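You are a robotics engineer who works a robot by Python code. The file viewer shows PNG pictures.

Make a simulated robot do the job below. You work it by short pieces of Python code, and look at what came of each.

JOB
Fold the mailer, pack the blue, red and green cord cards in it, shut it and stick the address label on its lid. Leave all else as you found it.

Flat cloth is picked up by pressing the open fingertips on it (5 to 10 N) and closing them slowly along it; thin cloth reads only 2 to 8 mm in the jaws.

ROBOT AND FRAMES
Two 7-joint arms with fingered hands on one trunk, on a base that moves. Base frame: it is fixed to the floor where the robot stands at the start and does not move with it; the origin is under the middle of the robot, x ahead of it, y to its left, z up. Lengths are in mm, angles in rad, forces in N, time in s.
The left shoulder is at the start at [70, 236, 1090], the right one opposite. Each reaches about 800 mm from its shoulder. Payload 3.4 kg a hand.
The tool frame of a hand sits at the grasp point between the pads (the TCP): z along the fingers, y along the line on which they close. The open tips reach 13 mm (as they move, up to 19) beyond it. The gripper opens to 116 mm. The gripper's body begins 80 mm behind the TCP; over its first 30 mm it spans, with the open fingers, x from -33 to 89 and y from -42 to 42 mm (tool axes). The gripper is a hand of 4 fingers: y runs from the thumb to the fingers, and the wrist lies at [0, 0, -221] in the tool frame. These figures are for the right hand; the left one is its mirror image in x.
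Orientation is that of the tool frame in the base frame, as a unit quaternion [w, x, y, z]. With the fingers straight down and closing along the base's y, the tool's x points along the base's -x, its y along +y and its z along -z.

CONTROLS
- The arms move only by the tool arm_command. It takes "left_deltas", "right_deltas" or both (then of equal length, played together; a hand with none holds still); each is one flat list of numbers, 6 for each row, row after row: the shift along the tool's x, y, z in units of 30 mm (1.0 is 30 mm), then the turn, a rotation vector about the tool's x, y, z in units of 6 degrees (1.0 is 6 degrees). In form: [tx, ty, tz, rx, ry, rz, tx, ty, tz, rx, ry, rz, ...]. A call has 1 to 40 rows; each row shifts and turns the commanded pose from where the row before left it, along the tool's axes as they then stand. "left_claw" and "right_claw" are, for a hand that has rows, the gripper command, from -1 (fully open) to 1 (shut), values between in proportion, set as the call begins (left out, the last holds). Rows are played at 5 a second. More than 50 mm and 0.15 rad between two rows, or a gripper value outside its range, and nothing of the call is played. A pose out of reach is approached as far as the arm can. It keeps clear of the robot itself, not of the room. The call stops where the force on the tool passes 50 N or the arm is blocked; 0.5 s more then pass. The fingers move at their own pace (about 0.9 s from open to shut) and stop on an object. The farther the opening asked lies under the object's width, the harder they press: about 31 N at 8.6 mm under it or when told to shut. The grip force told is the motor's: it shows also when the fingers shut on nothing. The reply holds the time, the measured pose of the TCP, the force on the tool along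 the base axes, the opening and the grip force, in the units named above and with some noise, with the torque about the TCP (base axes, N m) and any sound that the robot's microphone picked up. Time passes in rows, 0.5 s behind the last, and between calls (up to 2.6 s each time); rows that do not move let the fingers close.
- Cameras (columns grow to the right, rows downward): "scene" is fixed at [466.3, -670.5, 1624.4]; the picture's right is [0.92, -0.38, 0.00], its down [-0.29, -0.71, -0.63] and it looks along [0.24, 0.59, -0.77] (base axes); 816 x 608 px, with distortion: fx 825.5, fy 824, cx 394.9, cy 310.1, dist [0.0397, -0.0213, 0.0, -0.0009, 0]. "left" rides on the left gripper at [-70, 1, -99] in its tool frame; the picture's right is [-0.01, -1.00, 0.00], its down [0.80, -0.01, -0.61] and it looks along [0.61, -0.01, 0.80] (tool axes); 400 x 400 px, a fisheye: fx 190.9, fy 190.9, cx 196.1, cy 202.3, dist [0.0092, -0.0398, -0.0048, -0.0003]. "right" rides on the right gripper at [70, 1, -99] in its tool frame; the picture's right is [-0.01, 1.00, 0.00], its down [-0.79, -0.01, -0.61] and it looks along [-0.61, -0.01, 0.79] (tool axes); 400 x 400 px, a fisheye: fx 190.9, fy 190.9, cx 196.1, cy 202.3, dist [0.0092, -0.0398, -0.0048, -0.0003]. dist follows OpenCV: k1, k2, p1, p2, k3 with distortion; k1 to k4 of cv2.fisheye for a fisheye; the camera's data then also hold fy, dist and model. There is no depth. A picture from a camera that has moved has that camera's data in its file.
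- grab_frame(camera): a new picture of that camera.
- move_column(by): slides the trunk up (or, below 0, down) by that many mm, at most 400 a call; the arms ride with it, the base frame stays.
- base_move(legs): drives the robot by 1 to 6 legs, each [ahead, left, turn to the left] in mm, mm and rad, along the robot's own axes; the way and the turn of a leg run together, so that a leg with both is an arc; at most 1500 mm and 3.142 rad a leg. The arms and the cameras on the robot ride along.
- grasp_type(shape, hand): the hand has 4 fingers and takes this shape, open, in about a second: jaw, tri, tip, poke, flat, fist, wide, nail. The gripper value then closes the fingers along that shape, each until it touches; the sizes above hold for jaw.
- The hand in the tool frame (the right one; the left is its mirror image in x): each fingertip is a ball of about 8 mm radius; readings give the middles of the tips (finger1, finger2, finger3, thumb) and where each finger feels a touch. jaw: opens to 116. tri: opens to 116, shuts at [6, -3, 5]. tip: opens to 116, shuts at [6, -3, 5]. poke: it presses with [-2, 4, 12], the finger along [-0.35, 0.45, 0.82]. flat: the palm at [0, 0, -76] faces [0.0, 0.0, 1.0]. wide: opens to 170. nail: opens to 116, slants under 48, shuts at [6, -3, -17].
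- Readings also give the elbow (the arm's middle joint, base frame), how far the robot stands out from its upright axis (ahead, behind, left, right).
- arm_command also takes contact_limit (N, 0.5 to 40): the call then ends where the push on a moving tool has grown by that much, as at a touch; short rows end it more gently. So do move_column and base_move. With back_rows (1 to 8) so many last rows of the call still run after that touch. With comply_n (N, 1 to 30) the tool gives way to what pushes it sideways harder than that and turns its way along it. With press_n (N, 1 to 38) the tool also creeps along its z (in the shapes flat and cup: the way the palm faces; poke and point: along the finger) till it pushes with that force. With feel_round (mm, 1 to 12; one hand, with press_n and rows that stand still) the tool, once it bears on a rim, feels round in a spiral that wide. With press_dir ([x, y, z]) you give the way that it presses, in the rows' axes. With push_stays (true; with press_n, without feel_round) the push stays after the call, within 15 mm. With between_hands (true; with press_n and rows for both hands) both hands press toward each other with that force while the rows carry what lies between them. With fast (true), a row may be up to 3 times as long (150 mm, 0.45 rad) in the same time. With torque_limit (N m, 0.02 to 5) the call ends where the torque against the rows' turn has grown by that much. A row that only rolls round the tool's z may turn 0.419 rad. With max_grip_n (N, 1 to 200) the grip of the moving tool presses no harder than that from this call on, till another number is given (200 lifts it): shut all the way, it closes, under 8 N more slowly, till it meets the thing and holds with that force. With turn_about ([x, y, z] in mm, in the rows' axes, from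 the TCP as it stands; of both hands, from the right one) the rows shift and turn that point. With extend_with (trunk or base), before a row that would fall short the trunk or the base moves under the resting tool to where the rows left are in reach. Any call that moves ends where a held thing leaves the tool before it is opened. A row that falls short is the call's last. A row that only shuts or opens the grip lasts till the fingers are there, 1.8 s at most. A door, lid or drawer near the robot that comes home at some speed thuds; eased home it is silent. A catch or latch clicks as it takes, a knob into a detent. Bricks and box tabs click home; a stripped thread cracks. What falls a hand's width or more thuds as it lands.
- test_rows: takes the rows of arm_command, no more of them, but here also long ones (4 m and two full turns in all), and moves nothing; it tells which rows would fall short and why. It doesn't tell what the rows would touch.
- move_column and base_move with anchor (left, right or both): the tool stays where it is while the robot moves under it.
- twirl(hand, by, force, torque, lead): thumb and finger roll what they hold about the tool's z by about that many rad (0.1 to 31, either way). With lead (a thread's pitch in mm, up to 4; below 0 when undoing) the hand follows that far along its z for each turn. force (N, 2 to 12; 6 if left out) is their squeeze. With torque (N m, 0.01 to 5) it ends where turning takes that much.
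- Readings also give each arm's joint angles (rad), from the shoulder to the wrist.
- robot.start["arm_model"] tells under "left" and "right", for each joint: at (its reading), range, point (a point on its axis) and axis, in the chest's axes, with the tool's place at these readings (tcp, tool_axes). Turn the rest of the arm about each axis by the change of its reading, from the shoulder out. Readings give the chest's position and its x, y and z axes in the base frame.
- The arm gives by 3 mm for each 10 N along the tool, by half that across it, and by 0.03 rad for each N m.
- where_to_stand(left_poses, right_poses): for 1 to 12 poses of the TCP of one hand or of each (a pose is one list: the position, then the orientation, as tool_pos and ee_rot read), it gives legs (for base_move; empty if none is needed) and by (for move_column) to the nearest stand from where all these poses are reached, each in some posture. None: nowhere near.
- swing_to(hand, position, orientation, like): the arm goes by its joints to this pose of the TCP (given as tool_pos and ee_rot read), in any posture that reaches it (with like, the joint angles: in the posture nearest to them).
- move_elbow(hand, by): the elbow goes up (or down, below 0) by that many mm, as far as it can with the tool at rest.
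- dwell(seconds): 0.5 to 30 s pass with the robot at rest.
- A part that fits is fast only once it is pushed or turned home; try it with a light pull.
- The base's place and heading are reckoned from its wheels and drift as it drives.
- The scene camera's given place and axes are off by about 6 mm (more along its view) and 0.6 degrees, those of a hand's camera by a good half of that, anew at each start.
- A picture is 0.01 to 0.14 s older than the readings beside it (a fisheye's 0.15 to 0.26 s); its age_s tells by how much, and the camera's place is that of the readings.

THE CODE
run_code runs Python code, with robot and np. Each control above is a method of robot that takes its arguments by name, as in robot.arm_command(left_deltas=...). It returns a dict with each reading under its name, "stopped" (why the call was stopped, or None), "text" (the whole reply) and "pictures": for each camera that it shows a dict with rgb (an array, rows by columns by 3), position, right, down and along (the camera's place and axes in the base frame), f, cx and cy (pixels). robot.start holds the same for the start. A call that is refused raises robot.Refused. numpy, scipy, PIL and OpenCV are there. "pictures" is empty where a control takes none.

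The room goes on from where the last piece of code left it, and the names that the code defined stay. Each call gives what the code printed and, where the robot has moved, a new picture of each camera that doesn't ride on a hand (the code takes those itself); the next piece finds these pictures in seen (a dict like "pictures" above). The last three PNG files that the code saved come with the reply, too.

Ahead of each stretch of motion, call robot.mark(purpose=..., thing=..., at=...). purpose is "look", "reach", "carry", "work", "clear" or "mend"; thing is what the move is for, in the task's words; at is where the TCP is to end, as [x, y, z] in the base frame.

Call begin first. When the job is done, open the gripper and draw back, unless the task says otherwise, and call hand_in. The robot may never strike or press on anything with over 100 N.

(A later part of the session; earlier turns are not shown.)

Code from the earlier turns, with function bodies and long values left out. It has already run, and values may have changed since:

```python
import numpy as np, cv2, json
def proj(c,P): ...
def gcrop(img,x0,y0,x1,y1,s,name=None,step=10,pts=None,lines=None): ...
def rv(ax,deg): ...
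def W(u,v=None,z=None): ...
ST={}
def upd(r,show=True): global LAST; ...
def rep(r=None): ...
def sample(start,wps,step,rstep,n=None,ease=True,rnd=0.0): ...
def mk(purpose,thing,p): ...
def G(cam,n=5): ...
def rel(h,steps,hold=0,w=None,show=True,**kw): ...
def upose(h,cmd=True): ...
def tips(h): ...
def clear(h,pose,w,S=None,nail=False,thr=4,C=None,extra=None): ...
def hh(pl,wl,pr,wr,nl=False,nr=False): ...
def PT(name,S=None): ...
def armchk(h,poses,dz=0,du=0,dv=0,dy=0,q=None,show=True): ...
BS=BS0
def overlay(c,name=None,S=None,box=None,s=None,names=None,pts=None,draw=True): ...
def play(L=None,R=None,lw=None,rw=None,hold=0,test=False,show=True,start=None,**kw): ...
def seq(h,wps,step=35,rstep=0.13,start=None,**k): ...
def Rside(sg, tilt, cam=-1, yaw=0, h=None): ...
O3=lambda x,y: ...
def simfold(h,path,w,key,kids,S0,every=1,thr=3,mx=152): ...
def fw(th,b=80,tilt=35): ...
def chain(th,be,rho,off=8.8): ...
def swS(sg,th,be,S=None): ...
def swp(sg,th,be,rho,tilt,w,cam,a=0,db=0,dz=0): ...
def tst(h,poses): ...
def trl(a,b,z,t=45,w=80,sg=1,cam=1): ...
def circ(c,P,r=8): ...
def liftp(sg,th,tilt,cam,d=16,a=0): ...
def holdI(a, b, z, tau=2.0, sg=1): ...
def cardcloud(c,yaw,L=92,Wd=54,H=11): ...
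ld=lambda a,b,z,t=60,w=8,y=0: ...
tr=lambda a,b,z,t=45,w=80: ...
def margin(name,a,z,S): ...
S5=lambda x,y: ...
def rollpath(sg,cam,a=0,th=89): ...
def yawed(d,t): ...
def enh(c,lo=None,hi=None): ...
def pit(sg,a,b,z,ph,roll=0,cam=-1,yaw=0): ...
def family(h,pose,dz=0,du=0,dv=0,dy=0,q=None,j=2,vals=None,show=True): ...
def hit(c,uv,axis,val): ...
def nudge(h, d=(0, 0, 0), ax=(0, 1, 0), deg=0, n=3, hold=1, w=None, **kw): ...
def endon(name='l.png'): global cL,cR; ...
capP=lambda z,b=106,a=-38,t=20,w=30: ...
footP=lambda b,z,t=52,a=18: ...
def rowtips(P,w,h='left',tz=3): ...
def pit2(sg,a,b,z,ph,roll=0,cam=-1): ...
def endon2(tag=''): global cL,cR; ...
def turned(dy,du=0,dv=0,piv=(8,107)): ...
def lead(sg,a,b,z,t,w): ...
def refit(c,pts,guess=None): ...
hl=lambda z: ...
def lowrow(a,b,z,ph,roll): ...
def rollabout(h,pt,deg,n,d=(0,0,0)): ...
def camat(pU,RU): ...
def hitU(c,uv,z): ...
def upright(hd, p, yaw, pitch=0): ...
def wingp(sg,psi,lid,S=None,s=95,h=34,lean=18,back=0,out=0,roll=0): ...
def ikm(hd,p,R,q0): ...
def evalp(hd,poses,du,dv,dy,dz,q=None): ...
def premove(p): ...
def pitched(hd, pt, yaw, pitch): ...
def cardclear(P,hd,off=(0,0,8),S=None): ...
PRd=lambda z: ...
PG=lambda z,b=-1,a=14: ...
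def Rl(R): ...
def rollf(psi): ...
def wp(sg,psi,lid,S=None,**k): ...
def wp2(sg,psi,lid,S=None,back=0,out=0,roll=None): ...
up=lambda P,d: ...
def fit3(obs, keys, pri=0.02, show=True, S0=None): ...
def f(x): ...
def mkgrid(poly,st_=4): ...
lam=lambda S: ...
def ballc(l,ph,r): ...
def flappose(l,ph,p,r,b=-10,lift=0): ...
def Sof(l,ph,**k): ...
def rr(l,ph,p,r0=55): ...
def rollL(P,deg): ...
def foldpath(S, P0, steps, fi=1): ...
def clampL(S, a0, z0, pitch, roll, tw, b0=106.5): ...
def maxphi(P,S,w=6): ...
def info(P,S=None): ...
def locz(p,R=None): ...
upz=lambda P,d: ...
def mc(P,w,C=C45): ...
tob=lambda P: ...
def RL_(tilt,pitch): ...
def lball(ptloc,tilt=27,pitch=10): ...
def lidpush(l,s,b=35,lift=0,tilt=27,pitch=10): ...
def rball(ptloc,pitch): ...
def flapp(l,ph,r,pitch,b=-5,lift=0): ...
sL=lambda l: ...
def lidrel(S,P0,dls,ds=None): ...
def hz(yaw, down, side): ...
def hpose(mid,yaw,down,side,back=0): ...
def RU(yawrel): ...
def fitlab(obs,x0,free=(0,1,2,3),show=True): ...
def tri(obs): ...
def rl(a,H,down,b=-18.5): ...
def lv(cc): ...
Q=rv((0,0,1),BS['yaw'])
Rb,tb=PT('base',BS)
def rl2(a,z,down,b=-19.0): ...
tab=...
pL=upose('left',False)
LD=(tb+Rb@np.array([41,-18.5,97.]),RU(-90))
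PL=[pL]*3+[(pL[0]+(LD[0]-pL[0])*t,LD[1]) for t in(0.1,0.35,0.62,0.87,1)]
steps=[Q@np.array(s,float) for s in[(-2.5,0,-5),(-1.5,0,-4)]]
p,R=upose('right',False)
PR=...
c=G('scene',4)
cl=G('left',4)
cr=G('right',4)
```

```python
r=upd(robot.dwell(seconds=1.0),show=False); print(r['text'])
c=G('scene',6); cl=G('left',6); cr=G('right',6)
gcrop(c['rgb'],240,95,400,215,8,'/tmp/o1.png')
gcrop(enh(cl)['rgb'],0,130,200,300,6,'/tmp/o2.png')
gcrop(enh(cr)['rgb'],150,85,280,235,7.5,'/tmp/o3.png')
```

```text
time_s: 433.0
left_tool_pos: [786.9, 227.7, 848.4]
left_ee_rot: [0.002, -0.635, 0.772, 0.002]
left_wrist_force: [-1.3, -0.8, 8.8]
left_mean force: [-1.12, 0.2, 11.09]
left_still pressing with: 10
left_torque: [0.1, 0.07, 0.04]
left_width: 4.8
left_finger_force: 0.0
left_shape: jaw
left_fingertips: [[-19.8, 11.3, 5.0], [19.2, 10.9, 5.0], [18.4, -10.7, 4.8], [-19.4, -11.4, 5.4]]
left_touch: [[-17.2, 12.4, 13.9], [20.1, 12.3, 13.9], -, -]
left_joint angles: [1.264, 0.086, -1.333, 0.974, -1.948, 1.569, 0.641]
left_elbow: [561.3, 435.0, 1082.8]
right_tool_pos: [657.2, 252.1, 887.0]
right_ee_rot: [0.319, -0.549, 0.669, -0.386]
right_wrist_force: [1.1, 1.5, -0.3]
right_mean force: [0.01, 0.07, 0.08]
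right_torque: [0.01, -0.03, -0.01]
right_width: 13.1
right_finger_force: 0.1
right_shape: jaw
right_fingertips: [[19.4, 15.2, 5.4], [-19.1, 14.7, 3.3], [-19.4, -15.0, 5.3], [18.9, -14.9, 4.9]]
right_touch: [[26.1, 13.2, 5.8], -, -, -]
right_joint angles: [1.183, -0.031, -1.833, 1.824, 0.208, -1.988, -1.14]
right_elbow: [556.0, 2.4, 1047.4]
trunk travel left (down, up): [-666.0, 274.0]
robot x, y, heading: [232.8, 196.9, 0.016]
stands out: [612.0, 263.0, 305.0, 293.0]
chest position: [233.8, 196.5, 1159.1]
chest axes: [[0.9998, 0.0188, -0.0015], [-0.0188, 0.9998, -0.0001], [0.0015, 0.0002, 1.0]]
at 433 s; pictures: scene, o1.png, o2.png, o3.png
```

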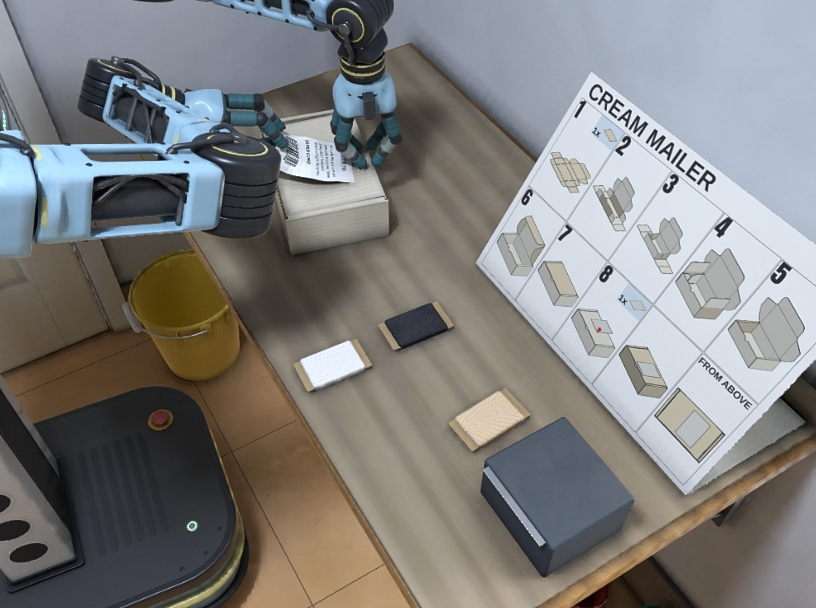

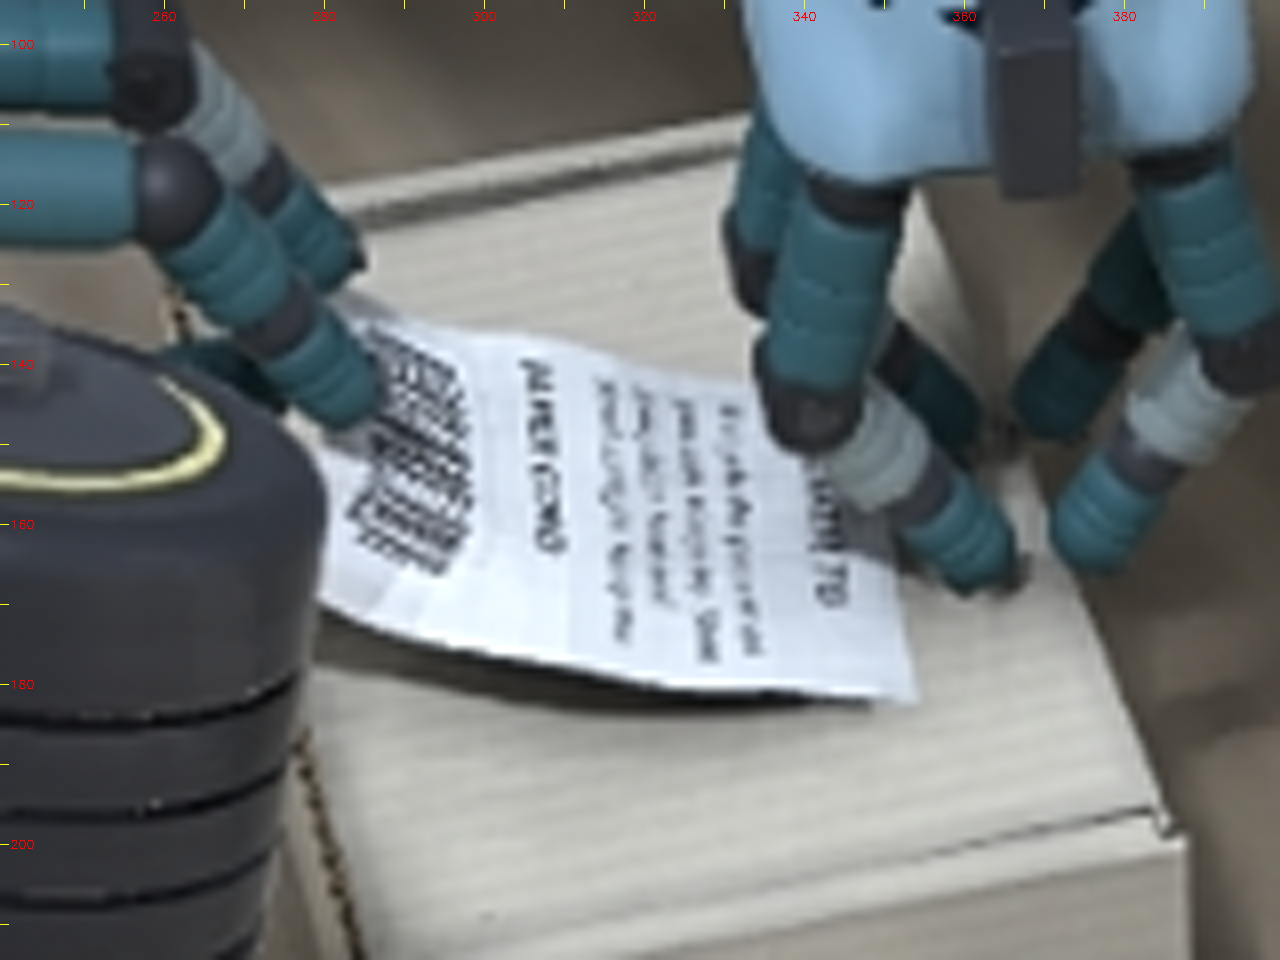

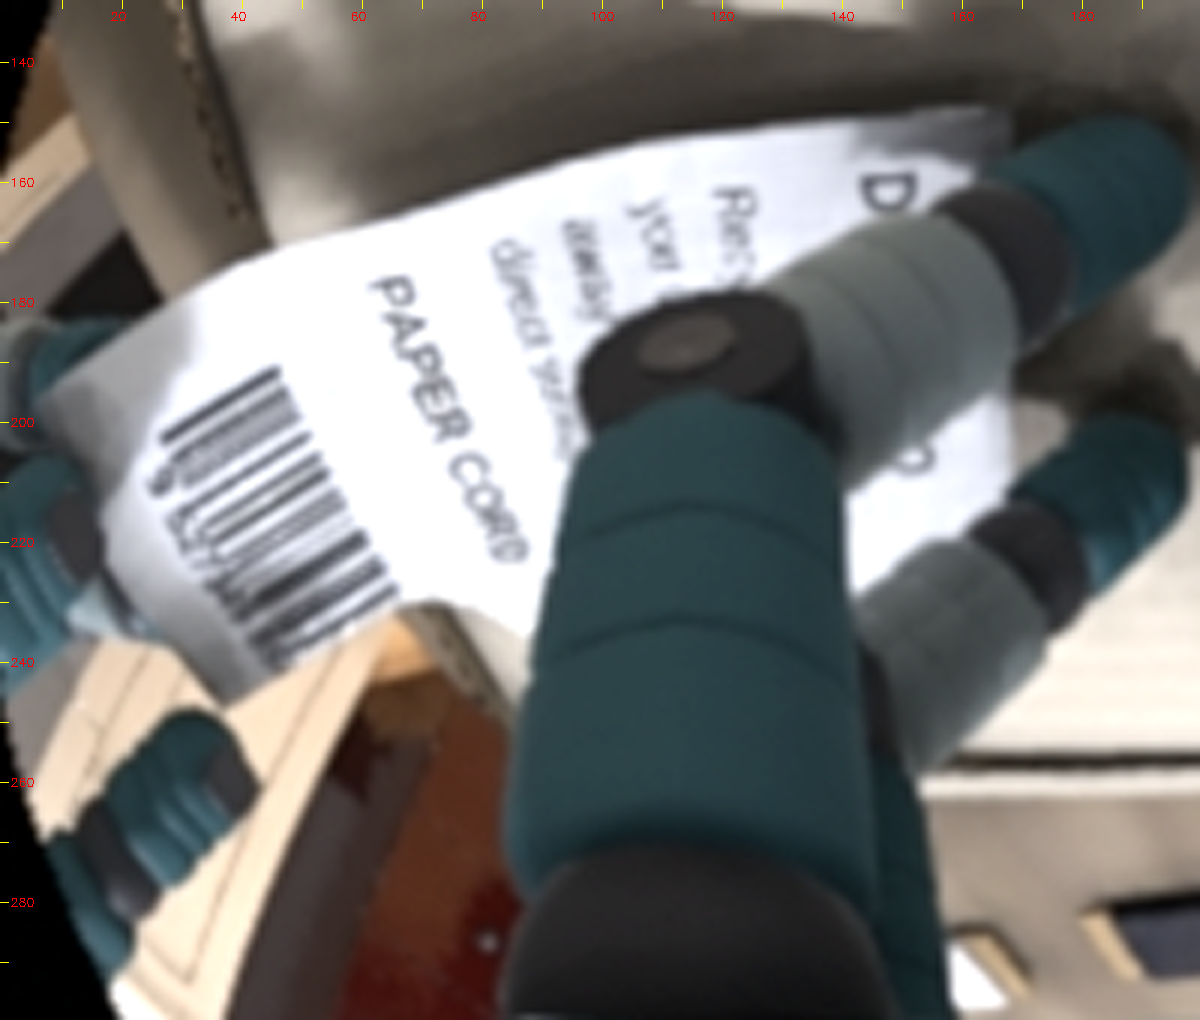

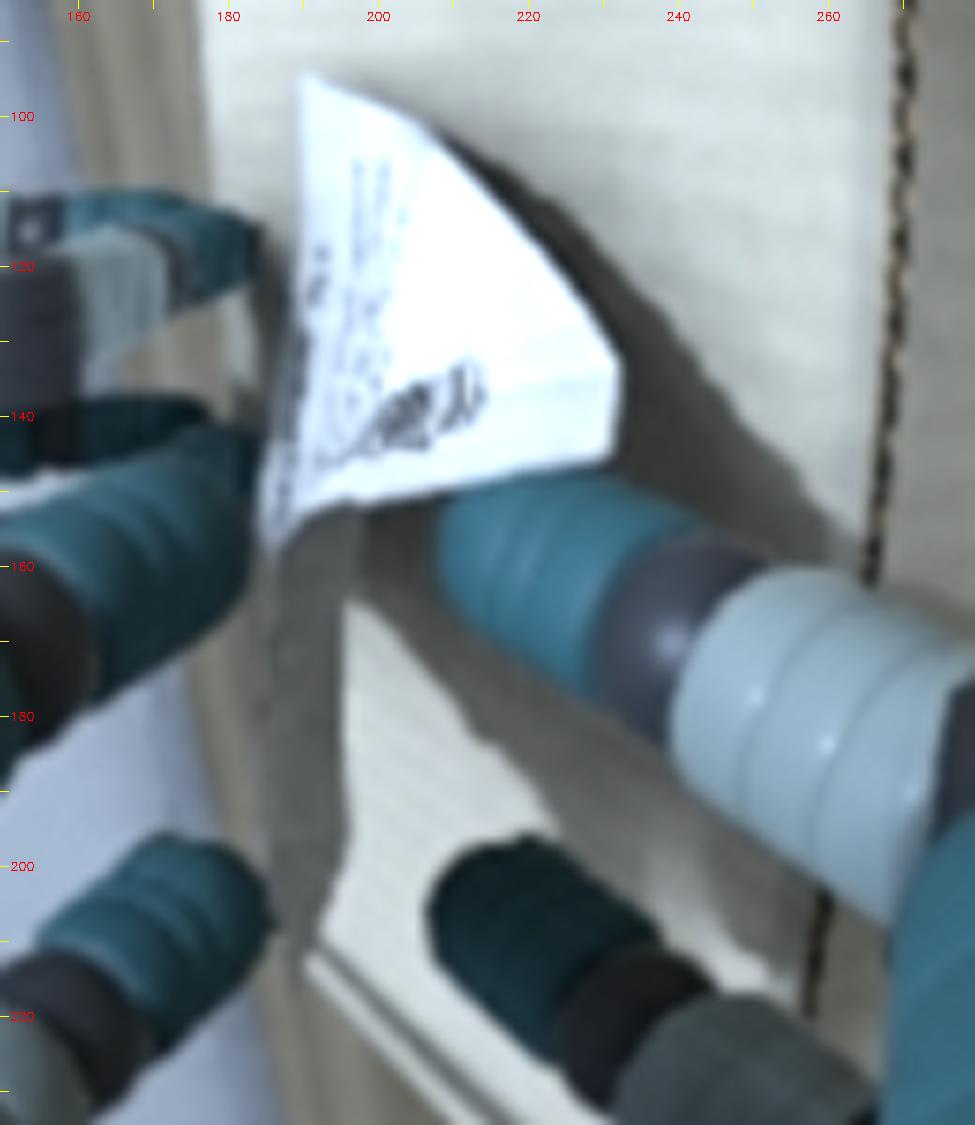

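```python
gcrop(c['rgb'],250,170,410,265,7,'/tmp/o1.png')
gcrop(enh(cr)['rgb'],140,30,340,290,4,'/tmp/o3.png')
obs=[(c,(291.5,254.5),'base',(-74,-111.7,0)),(c,(388.5,235),'base',(74,-111.7,0)),(c,(388,199.3),'base',(73.9,-111.7,68.5)),(c,(285,219.7),'base',(-73.9,-111.7,68.5)),
 (cl,(212,260),'base',(73.9,-111.7,68.5)),(cl,(201,3),'base',(73.9,111.7,68.5)),(cr,(174,60),'base',(73.9,-111.7,68.5)),(cr,(246,271.5),'base',(-73.9,111.7,68.5)),(cr,(190,212.5),'base',(73.9,111.7,68.5))]
S1=fit3(obs,['u','v','yaw','z']); BS.update(S1); Q=rv((0,0,1),BS['yaw']); Rb,tb=PT('base',BS)
X,e=tri([(c,(354,182.3)),(cr,(190,94.5))]); print('far right',tob(X).round(1),e, tob(hitU(c,(354,182.3),70)).round(1))
print('far left',tob(hitU(cl,(168.5,147),70)).round(1),'far edge pt',tob(hitU(cl,(168,208),70)).round(1))
X,e=tri([(c,(281,130)),(cl,(7,196)),(cr,(190,211))]); print('near left',tob(X).round(1),e)
X,e=tri([(cl,(38,247)),(cr,(185.5,157))]); print('apex',tob(X).round(1),e)
print('right tips',tob(tips('right')).round(1).tolist()); print('left tips',tob(tips('left')).round(1).tolist())
p,R=upose('right',False); print('touch',tob(p+R@np.array([26,13,5.8])).round(1))
```

```text
{'u': 42.9, 'v': -21.7, 'yaw': -14.0, 'z': 0.8} [2.7 1.5 0.2 1.8 5.2 5.  1.2 4.7 5.1]
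far right [[ 37.4 -63.7  69.8]] [0.5, 0.5] [[ 37.2 -63.8  69.2]]
far left [[45.   9.4 69.2]] far edge pt [[ 36.7 -39.2  69.2]]
near left [[-48.6  18.9 123.1]] [3.8, 4.8, 1.1]
apex [[-53.9 -25.9 124.1]] [0.8, 0.8]
right tips [[-69.0, -27.5, 107.0], [-67.3, 11.0, 108.6], [-50.8, 9.8, 133.4], [-54.4, -28.3, 133.4]]
left tips [[57.5, 2.2, 79.5], [54.6, -36.7, 79.2], [76.2, -37.7, 79.4], [80.1, -0.1, 79.0]]
touch [[-68.1 -34.2 108.7]]
at 433 s; pictures: o1.png, o3.png
```

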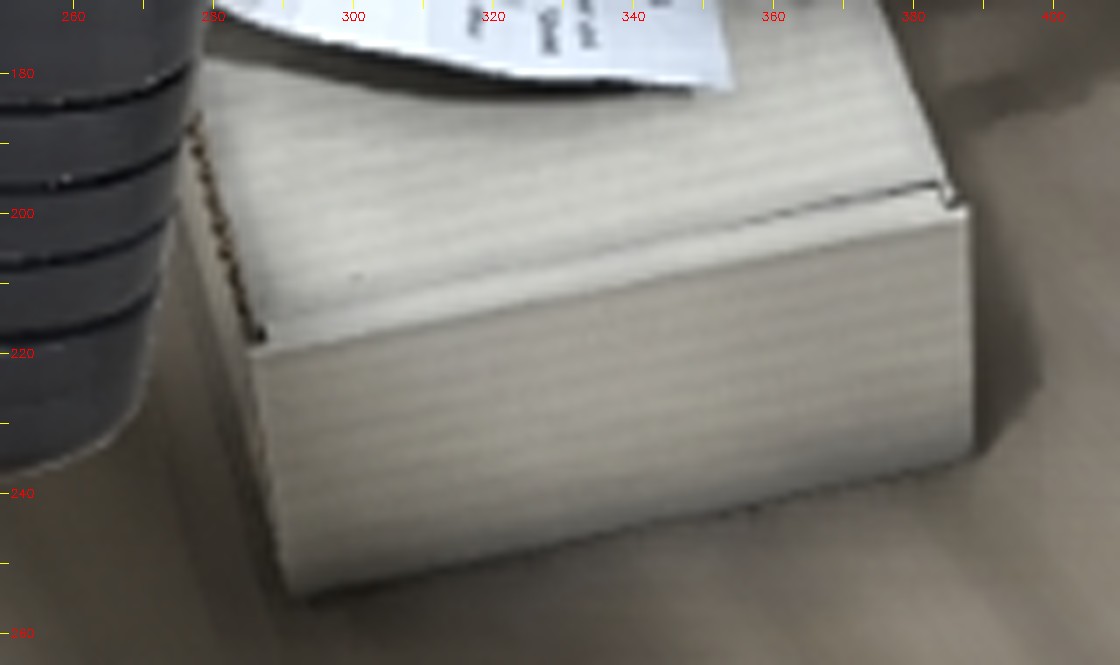

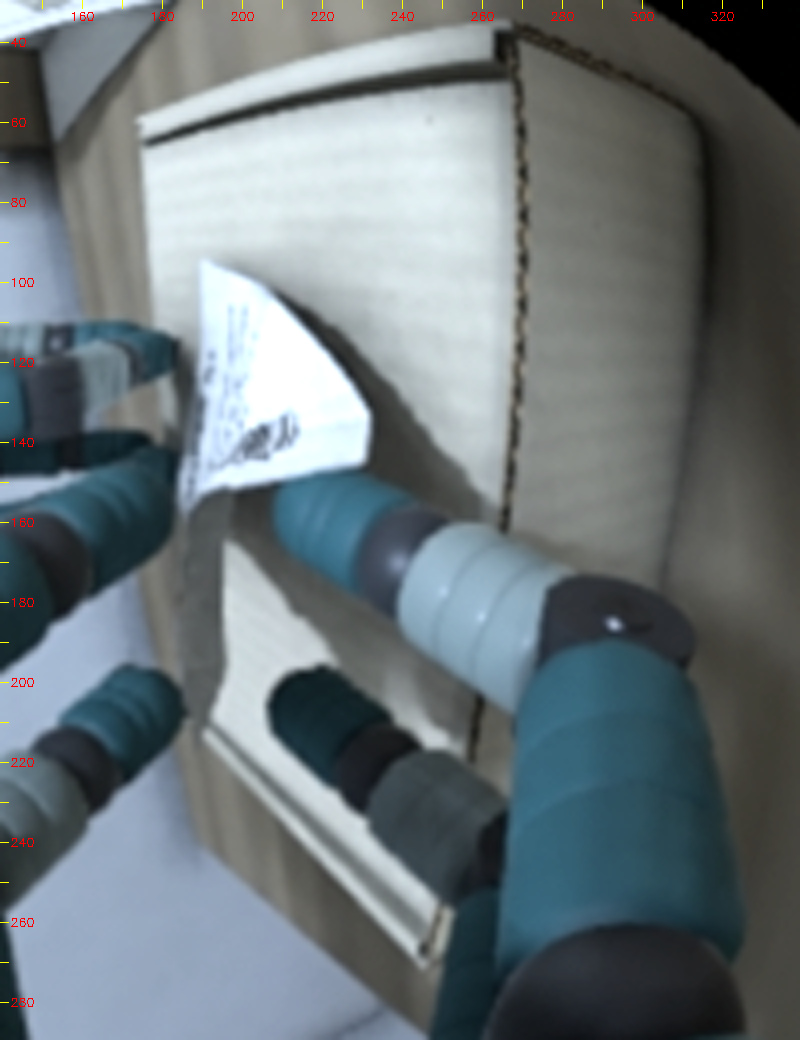

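```python
obs=[(c,(291.3,254.8),'base',(-74,-111.7,0)),(c,(388.7,234.8),'base',(74,-111.7,0)),(c,(388,199),'base',(73.9,-111.7,68.5)),(c,(285,219.7),'base',(-73.9,-111.7,68.5)),
 (cl,(212,260),'base',(73.9,-111.7,68.5)),(cr,(174,59),'base',(73.9,-111.7,68.5)),(cr,(267,34.5),'base',(-73.9,-111.7,68.5)),(cr,(246,271.5),'base',(-73.9,111.7,68.5)),(cr,(190,212.5),'base',(73.9,111.7,68.5))]
S1=fit3(obs,['u','v','yaw','z']); BS.update(S1); Q=rv((0,0,1),BS['yaw']); Rb,tb=PT('base',BS)
X,e=tri([(c,(354,182.3)),(cr,(190,94.5))]); print('far right',tob(X).round(1),e)
print('far left',tob(hitU(cl,(168.5,147),70)).round(1),'far edge pt',tob(hitU(cl,(168,208),70)).round(1), 'far edge scene',tob(hitU(c,(350,164),70)).round(1))
print('right tips',tob(tips('right')).round(1).tolist()); print('left tips',tob(tips('left')).round(1).tolist())
# right edge of the label: right-camera rays against the scene's outline
edge=np.array([(354,182.3),(340,181.3),(321,180.3),(300,175.5),(287,172.5),(279,168.5),(271,163)])
E=np.vstack([np.linspace(a,b,20) for a,b in zip(edge[:-1],edge[1:])])
for q in((203,99),(214,110),(225,123),(232,134),(231,145)):
    best=min((tri([(c,e_),(cr,q)]) +(e_,) for e_ in E),key=lambda t:t[1][0]); print(q,tob(best[0]).round(1),best[1],best[2].round())
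TG=np.array([(-57.8,19.8,68.5),(-57.8,-56.8,68.5),(57.8,-56.8,68.5),(57.8,19.8,68.5),(-57.8,19.8,68.5)])@Rb.T+tb
overlay(enh(cl),'/tmp/o2.png',BS,box=(0,0,330,300),s=3.2,names=['oL','oR','lid'])
```

```text
{'u': 44.0, 'v': -21.5, 'yaw': -14.3, 'z': 1.0} [1.7 1.6 0.5 1.  5.8 2.  1.4 3.5 6. ]
far right [[ 36.6 -64.   69.6]] [0.5, 0.5]
far left [[43.9  9.1 69. ]] far edge pt [[ 35.9 -39.5  69. ]] far edge scene [[ 40.8 -23.7  69. ]]
right tips [[-69.9, -28.2, 106.8], [-68.3, 10.3, 108.4], [-51.8, 9.2, 133.2], [-55.3, -29.0, 133.2]]
left tips [[56.5, 2.0, 79.3], [53.8, -36.9, 79.0], [75.4, -37.9, 79.2], [79.1, -0.2, 78.8]]
(203, 99) [[ -4.3 -59.4  78.9]] [0.0, 0.0] [325. 181.]
(214, 110) [[-37.7 -52.3  90.5]] [0.0, 0.0] [300. 176.]
(225, 123) [[-47.8 -43.4  88.7]] [0.3, 0.3] [292. 174.]
(232, 134) [[-52.4 -35.9  85.7]] [0.0, 0.0] [288. 173.]
(231, 145) [[52.6 12.1  0.3]] [0.0, 0.0] [354. 182.]
at 433 s; pictures: o2.png
```

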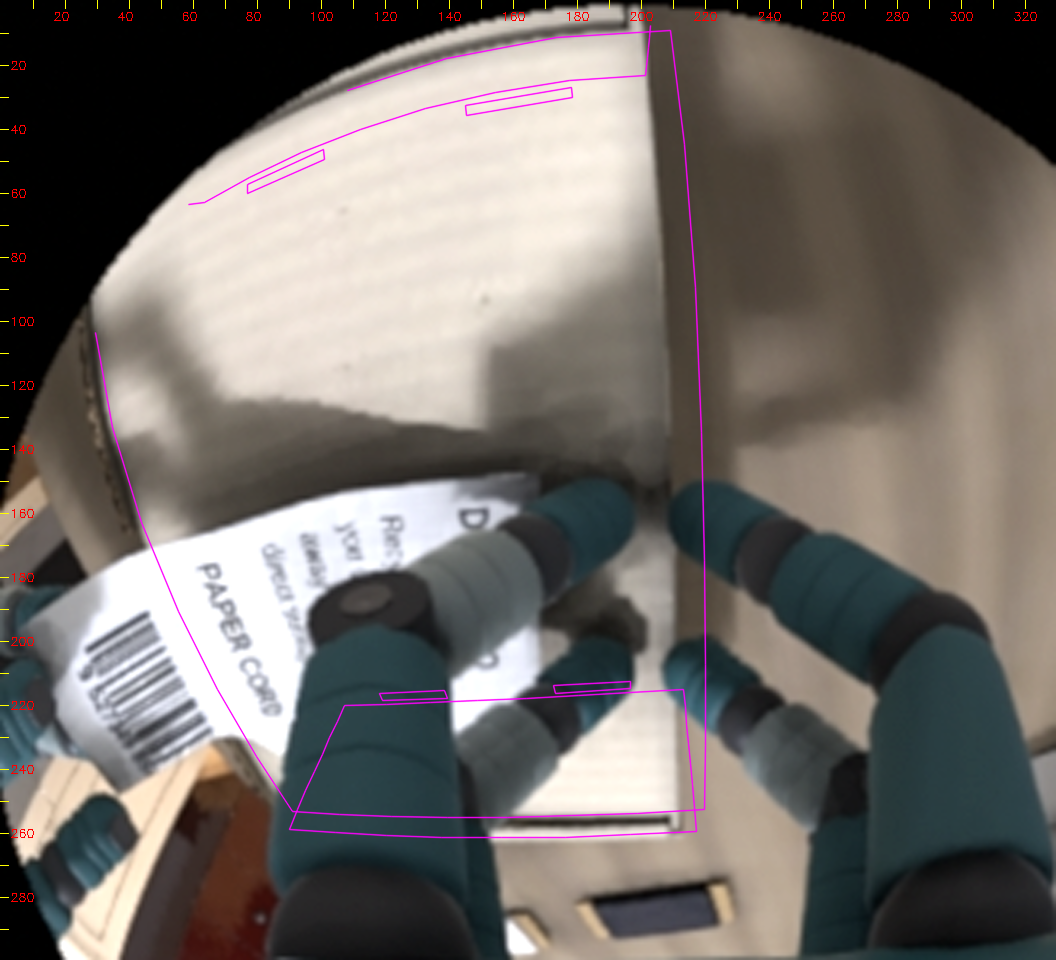

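```python
cs=G('scene'); cr=G('right'); cl=G('left')
gcrop(cs['rgb'],250,90,410,265,5,'s.png',lines=lv(cs))
gcrop(enh(cr)['rgb'],0,0,400,400,2,'r.png',step=20,lines=lv(cr))
gcrop(enh(cl)['rgb'],0,0,400,400,2,'l.png',step=20,lines=lv(cl))
rep()
print(tob(tips('right')).round(1)); print(tob(tips('left')).round(1))
print(TG)
```

```text
t 433.0 stopped: None
  left U [103.5 -55.9  85.1] z [ 0.    0.01 -1.  ] y [-0.95  0.32  0.  ] F [-1.4 -0.6  8.8] w 4.8 g 0.0 elb [-92. 180. 319.]
  right U [-21.7 -14.3 123.7] z [ 0.82 -0.28 -0.5 ] y [-0.47  0.16 -0.87] F [ 1.3  1.3 -0.3] w 13.1 g 0.1 elb [-156. -248.  284.]
  | left_mean force: [-1.12, 0.2, 11.09]
  | left_still pressing with: 10
  | left_touch: [[-17.2, 12.4, 13.9], [20.1, 12.3, 13.9], -, -]
  | right_mean force: [0.01, 0.07, 0.08]
  | right_touch: [[26.1, 13.2, 5.8], -, -, -]
[[-69.9 -28.2 106.8]
 [-68.3  10.3 108.4]
 [-51.8   9.2 133.2]
 [-55.3 -29.  133.2]]
[[ 56.5   2.   79.3]
 [ 53.8 -36.9  79. ]
 [ 75.4 -37.9  79.2]
 [ 79.1  -0.2  78.8]]
[[ -7.15491994  11.91231783  69.46396328]
 [-26.02344179 -62.32742142  69.46396328]
 [ 86.01459811 -90.80263194  69.46396328]
 [104.88311996 -16.56289269  69.46396328]
 [ -7.15491994  11.91231783  69.46396328]]
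at 433 s; pictures: s.png, r.png, l.png
```

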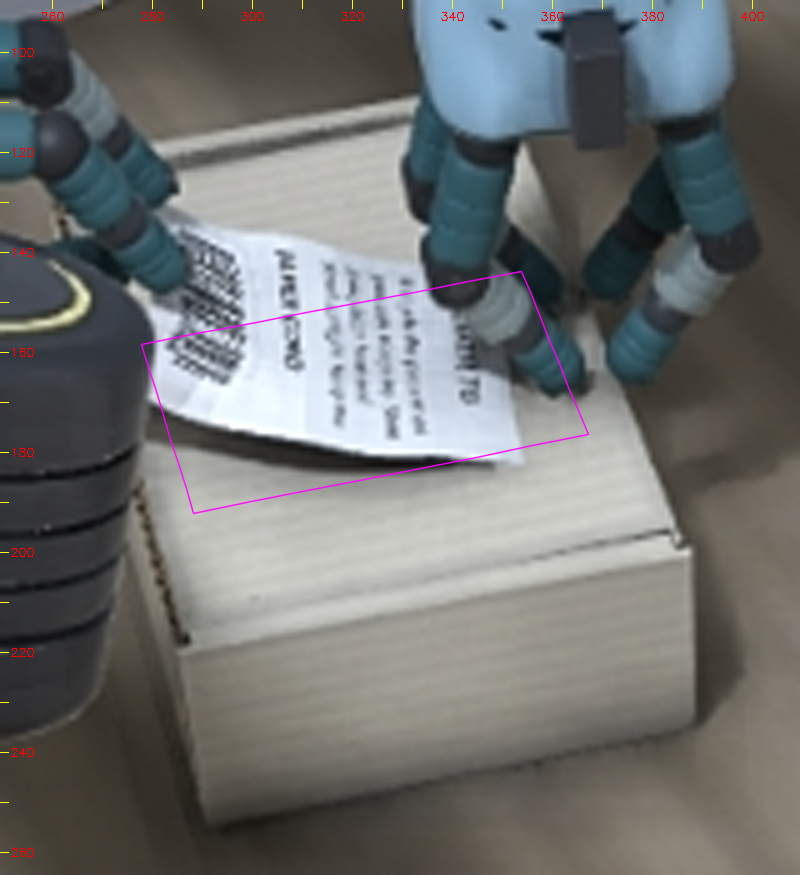

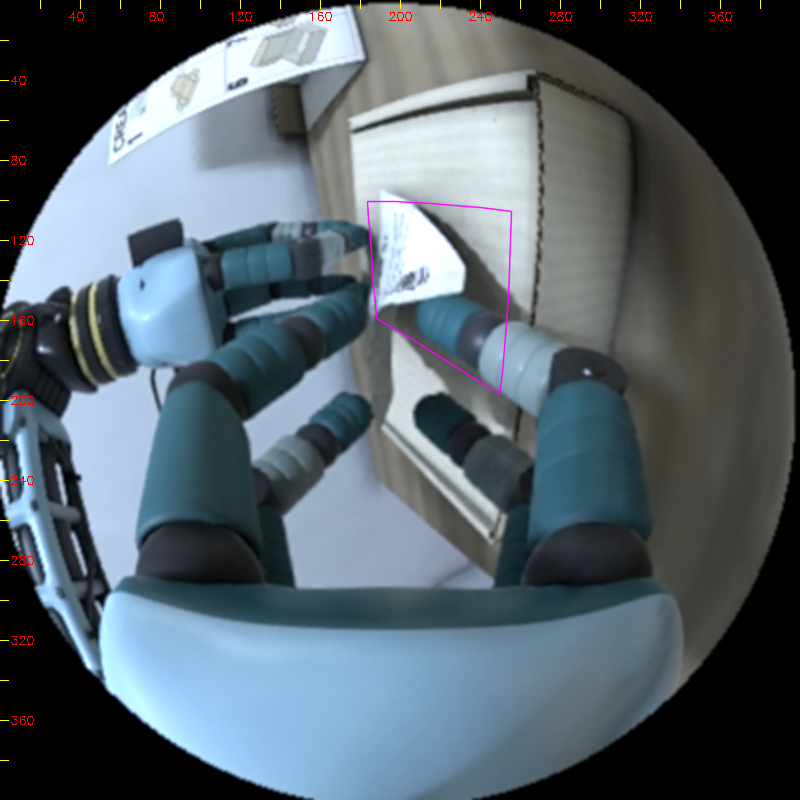

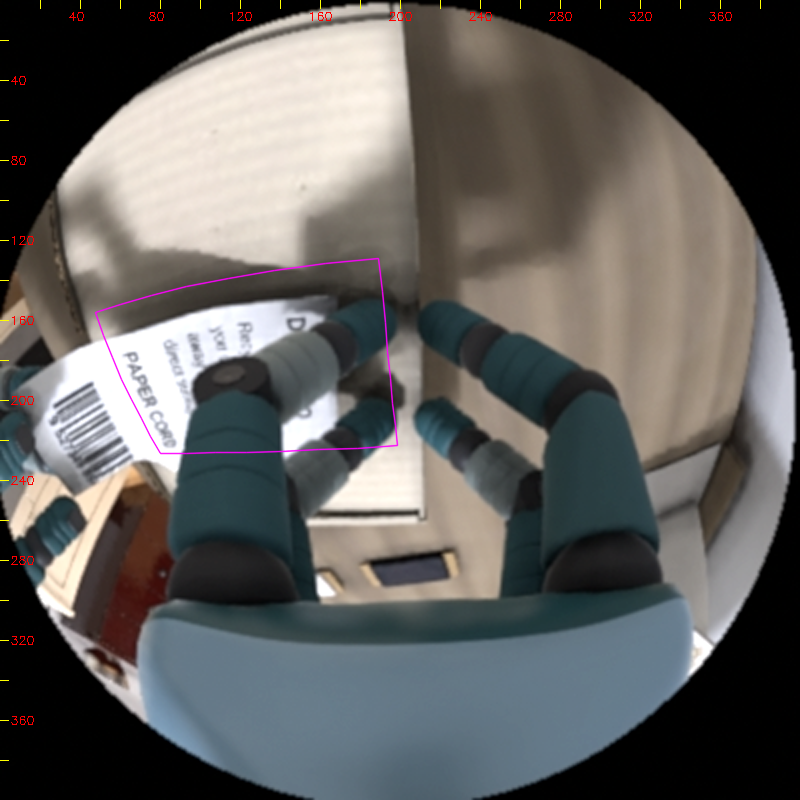

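```python
gcrop(enh(cr)['rgb'],165,85,265,185,8,'r.png',step=10)
gcrop(enh(cl)['rgb'],0,130,200,290,4,'l.png',step=10)
pr,Rr=upose('right',False)
mid0=np.array([40.3,-27.5,0]); mid1=np.array([57.0,-18.5,0])
def mvR(pose,m0,m1,dyaw,dz=0):
    p,R=pose; Rz=rv((0,0,1),dyaw); M0=tb+Rb@m0; M1=tb+Rb@m1
    return M1+Rz@(p-M0)+[0,0,dz],Rz@R
P1=mvR((pr,Rr),mid0,mid1,5.5)
print(P1[0],tob(P1[0]))
print(tst('right',seq('right',[P1],step=8)))
armchk('right',[P1])
print(ST['right_joint angles'],ST['left_joint angles'])
```

```text
[ -7.0424819  -19.25766875 123.7       ] [[-50.01306862 -10.38185556 122.73603672]]
every row is in reach
  e 0.0 [ 1.23  0.06 -1.85  1.88  0.19 -1.87 -1.18] elb [-154. -271.  296.] wr [-194.   25.  234.]
[1.183, -0.031, -1.833, 1.824, 0.208, -1.988, -1.14] [1.264, 0.086, -1.333, 0.974, -1.948, 1.569, 0.641]
at 433 s; pictures: scene, r.png, l.png
```

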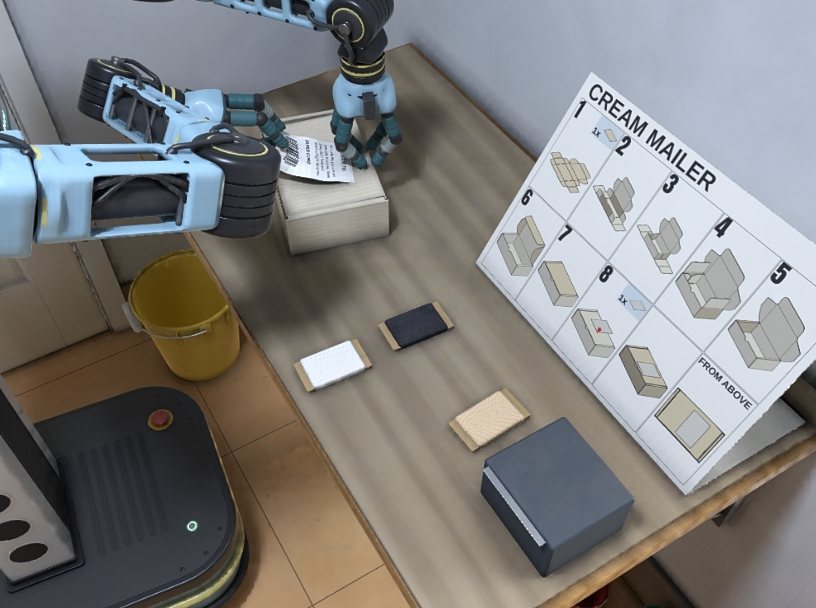

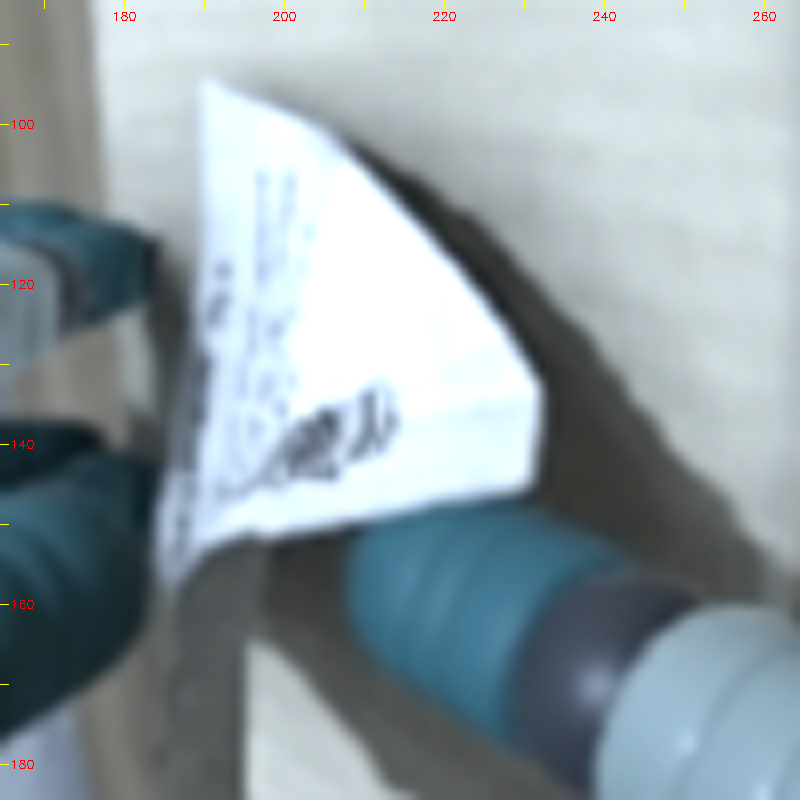

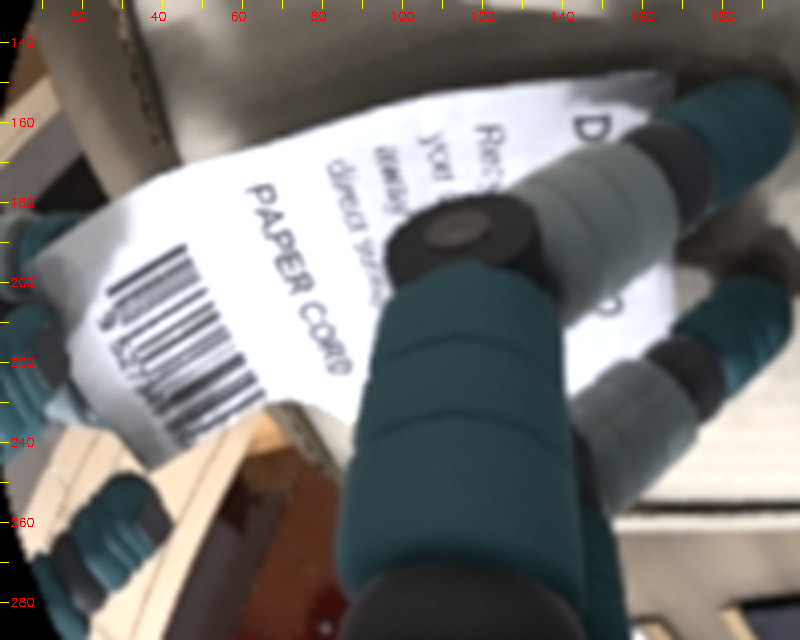

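```python
P1=mvR((pr,Rr),mid0,np.array([51.5,-18.5,0]),5.5,-16)
print(clear('right',P1,13,thr=15))
pl,Rl=upose('left',False)
L1=(pl+[0,0,17],Q@rv((0,0,1),-90)@Rside(1,0,-1))
print(hh(L1,5,P1,13))
Rw=[(pr,Rr)]+sample((pr,Rr),[P1],5,0.05,n=6)[0]
Lw=[(pl+[0,0,8],Rl),(pl+[0,0,15],L1[1]),L1]
mk('mend','address label',P1[0])
play(L=Lw,R=Rw,hold=1)
cs=G('scene'); cr=G('right'); cl=G('left')
gcrop(cs['rgb'],250,90,410,265,5,'s.png',lines=lv(cs))
gcrop(enh(cr)['rgb'],120,20,320,260,4,'r.png',step=10,lines=lv(cr))
gcrop(enh(cl)['rgb'],0,60,260,300,3,'l.png',step=10,lines=lv(cl))
print(tob(tips('right')).round(1)); print(tob(tips('left')).round(1))
```

```text
[(14.1, 'F', 'f1m'), (14.3, 'F', 'f2m'), (14.3, 'T', 'f1d'), (14.3, 'lid', 'f1d'), (14.4, 'T', 'f2d'), (14.4, 'lid', 'f2d'), (14.9, 'T', 'f1m'), (14.9, 'lid', 'f1m')]
(55.9, 'thd')
t 435.6 stopped: None
  left U [104.2 -55.   99.1] z [-0. -0. -1.] y [-0.97  0.25 -0.  ] F [-0.3  0.3  1.1] w 5.0 g 0.0 elb [-86. 183. 324.]
  right U [-10.6 -19.3 108.8] z [ 0.84 -0.2  -0.5 ] y [-0.49  0.12 -0.87] F [-0.1 -0.6  0.3] w 13.1 g 0.1 elb [-155. -269.  288.]
  | right_touch: [[25.8, 12.9, 4.9], -, -, -]
  | left joints allow a turn about the tool's z of: [3.665, -2.269]
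  | right joints allow a turn about the tool's z of: [4.887, -2.443]
[[-56.  -30.7  91.9]
 [-58.2   7.8  93.5]
 [-41.6   8.2 118.2]
 [-41.4 -30.1 118.2]]
[[ 55.4   2.2  93.1]
 [ 55.6 -36.8  93.2]
 [ 77.2 -36.1  93.4]
 [ 78.1   1.7  92.7]]
at 436 s; pictures: scene, s.png, r.png, l.png
```

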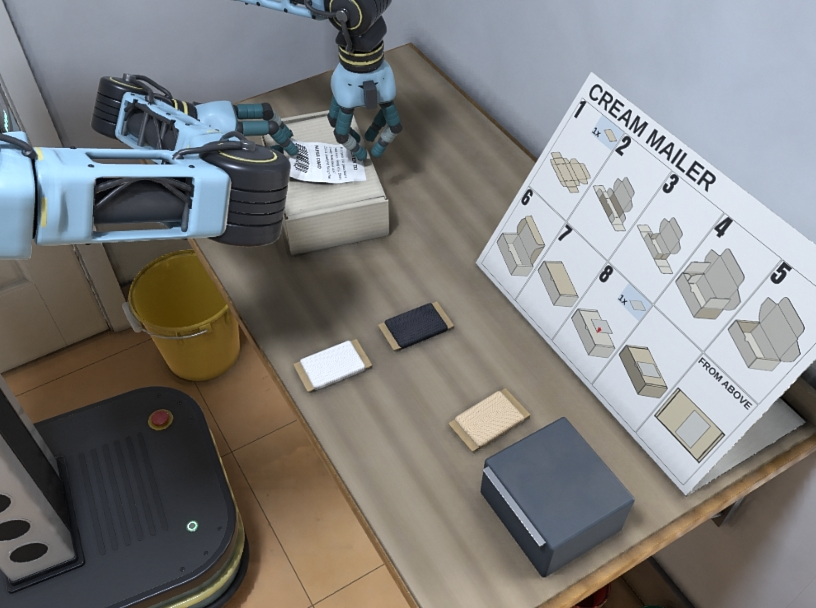

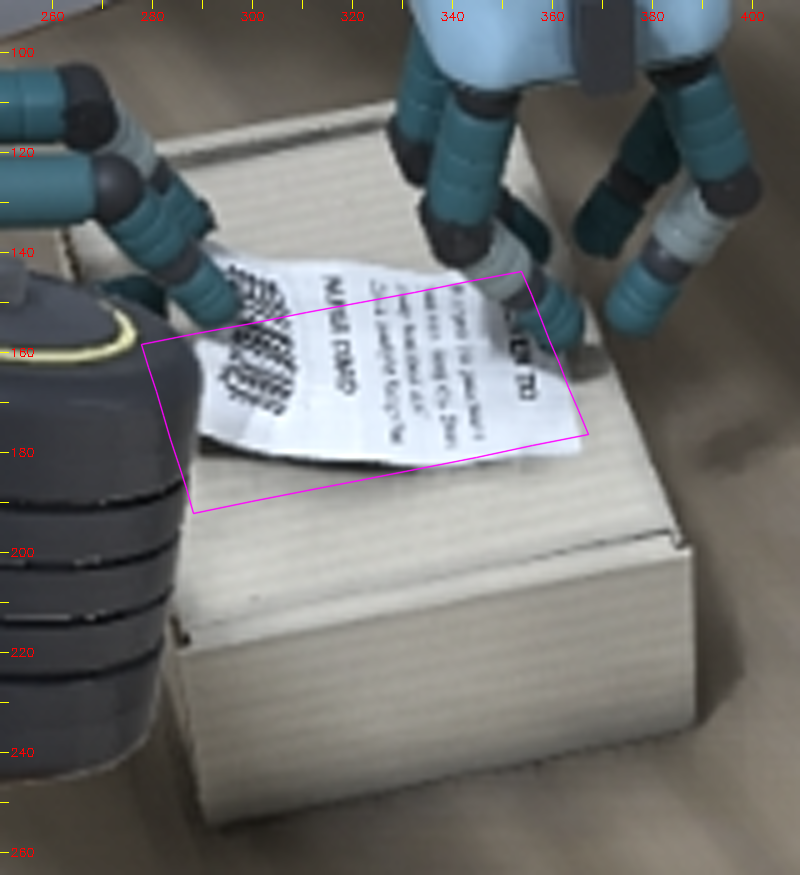

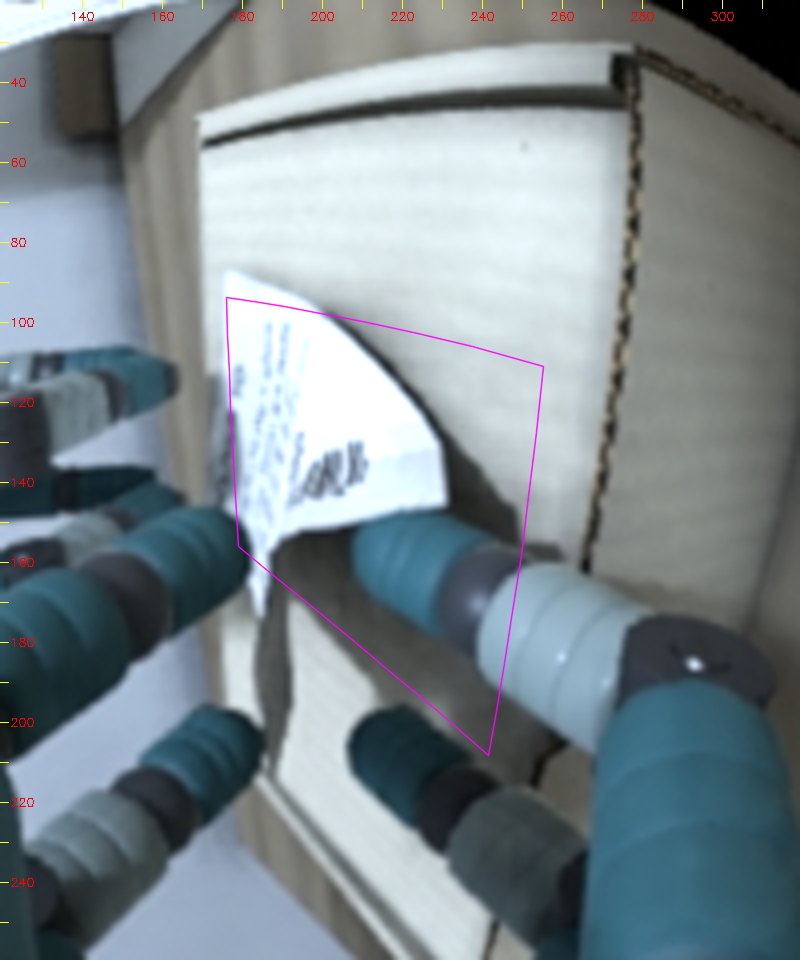

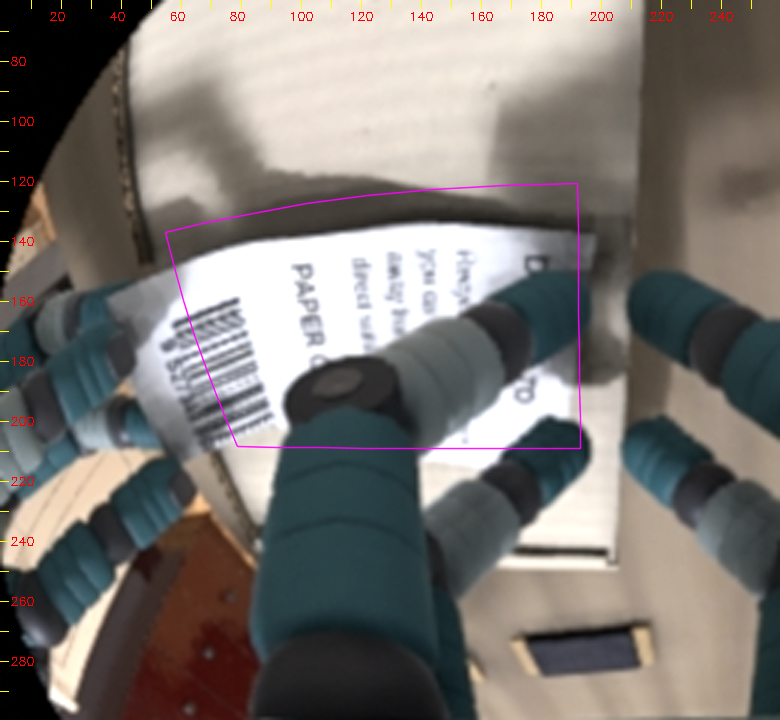

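```python
cs=G('scene',9); cr=G('right',7); cl=G('left',7)
def boxl(cc,z=69.5-1):
    pts=[(-73.9,-111.7,z),(73.9,-111.7,z),(73.9,111.7,z),(-73.9,111.7,z),(-73.9,-111.7,z)]
    P=[tb+Rb@np.array(p) for p in pts]
    return [proj(cc,W(np.linspace(a,b,16))) for a,b in zip(P[:-1],P[1:])]
gcrop(cs['rgb'],280,125,400,225,8,'s.png',lines=boxl(cs))
gcrop(enh(cr)['rgb'],150,20,300,170,6,'r.png',step=10,lines=boxl(cr))
gcrop(enh(cl)['rgb'],20,0,240,270,4,'l.png',step=10,lines=boxl(cl))
hb=lambda c,uv,z=69.5: tob(hitU(c,uv,z))[0].round(1)
print('scene far right',hb(cs,(365.5,180)),'edge',[hb(cs,p) for p in [(360,165),(350,180.5),(335,181.5)]])
print('right far right',hb(cr,(175.5,86.5)),hb(cr,(196,95)))
print('left far left',hb(cl,(197.5,138)),hb(cl,(197,148)),'box back',hb(cl,(212,100)),hb(cl,(209,190)),hb(cl,(205,248)))
```

```text
scene far right [ 53.6 -63.5  68.5] edge [array([ 54.4, -29.5,  68.5]), array([ 32. , -58.1,  68.5]), array([ 10.9, -54. ,  68.5])]
right far right [ 58.4 -65.4  68.5] [ 14.4 -58.8  68.5]
left far left [61.5  7.2 68.5] [61.1 -0.4 68.5] box back [70.8 34.3 68.5] [ 70.9 -36.6  68.5] [  69.9 -110.8   68.5]
at 436 s; pictures: s.png, r.png, l.png
```

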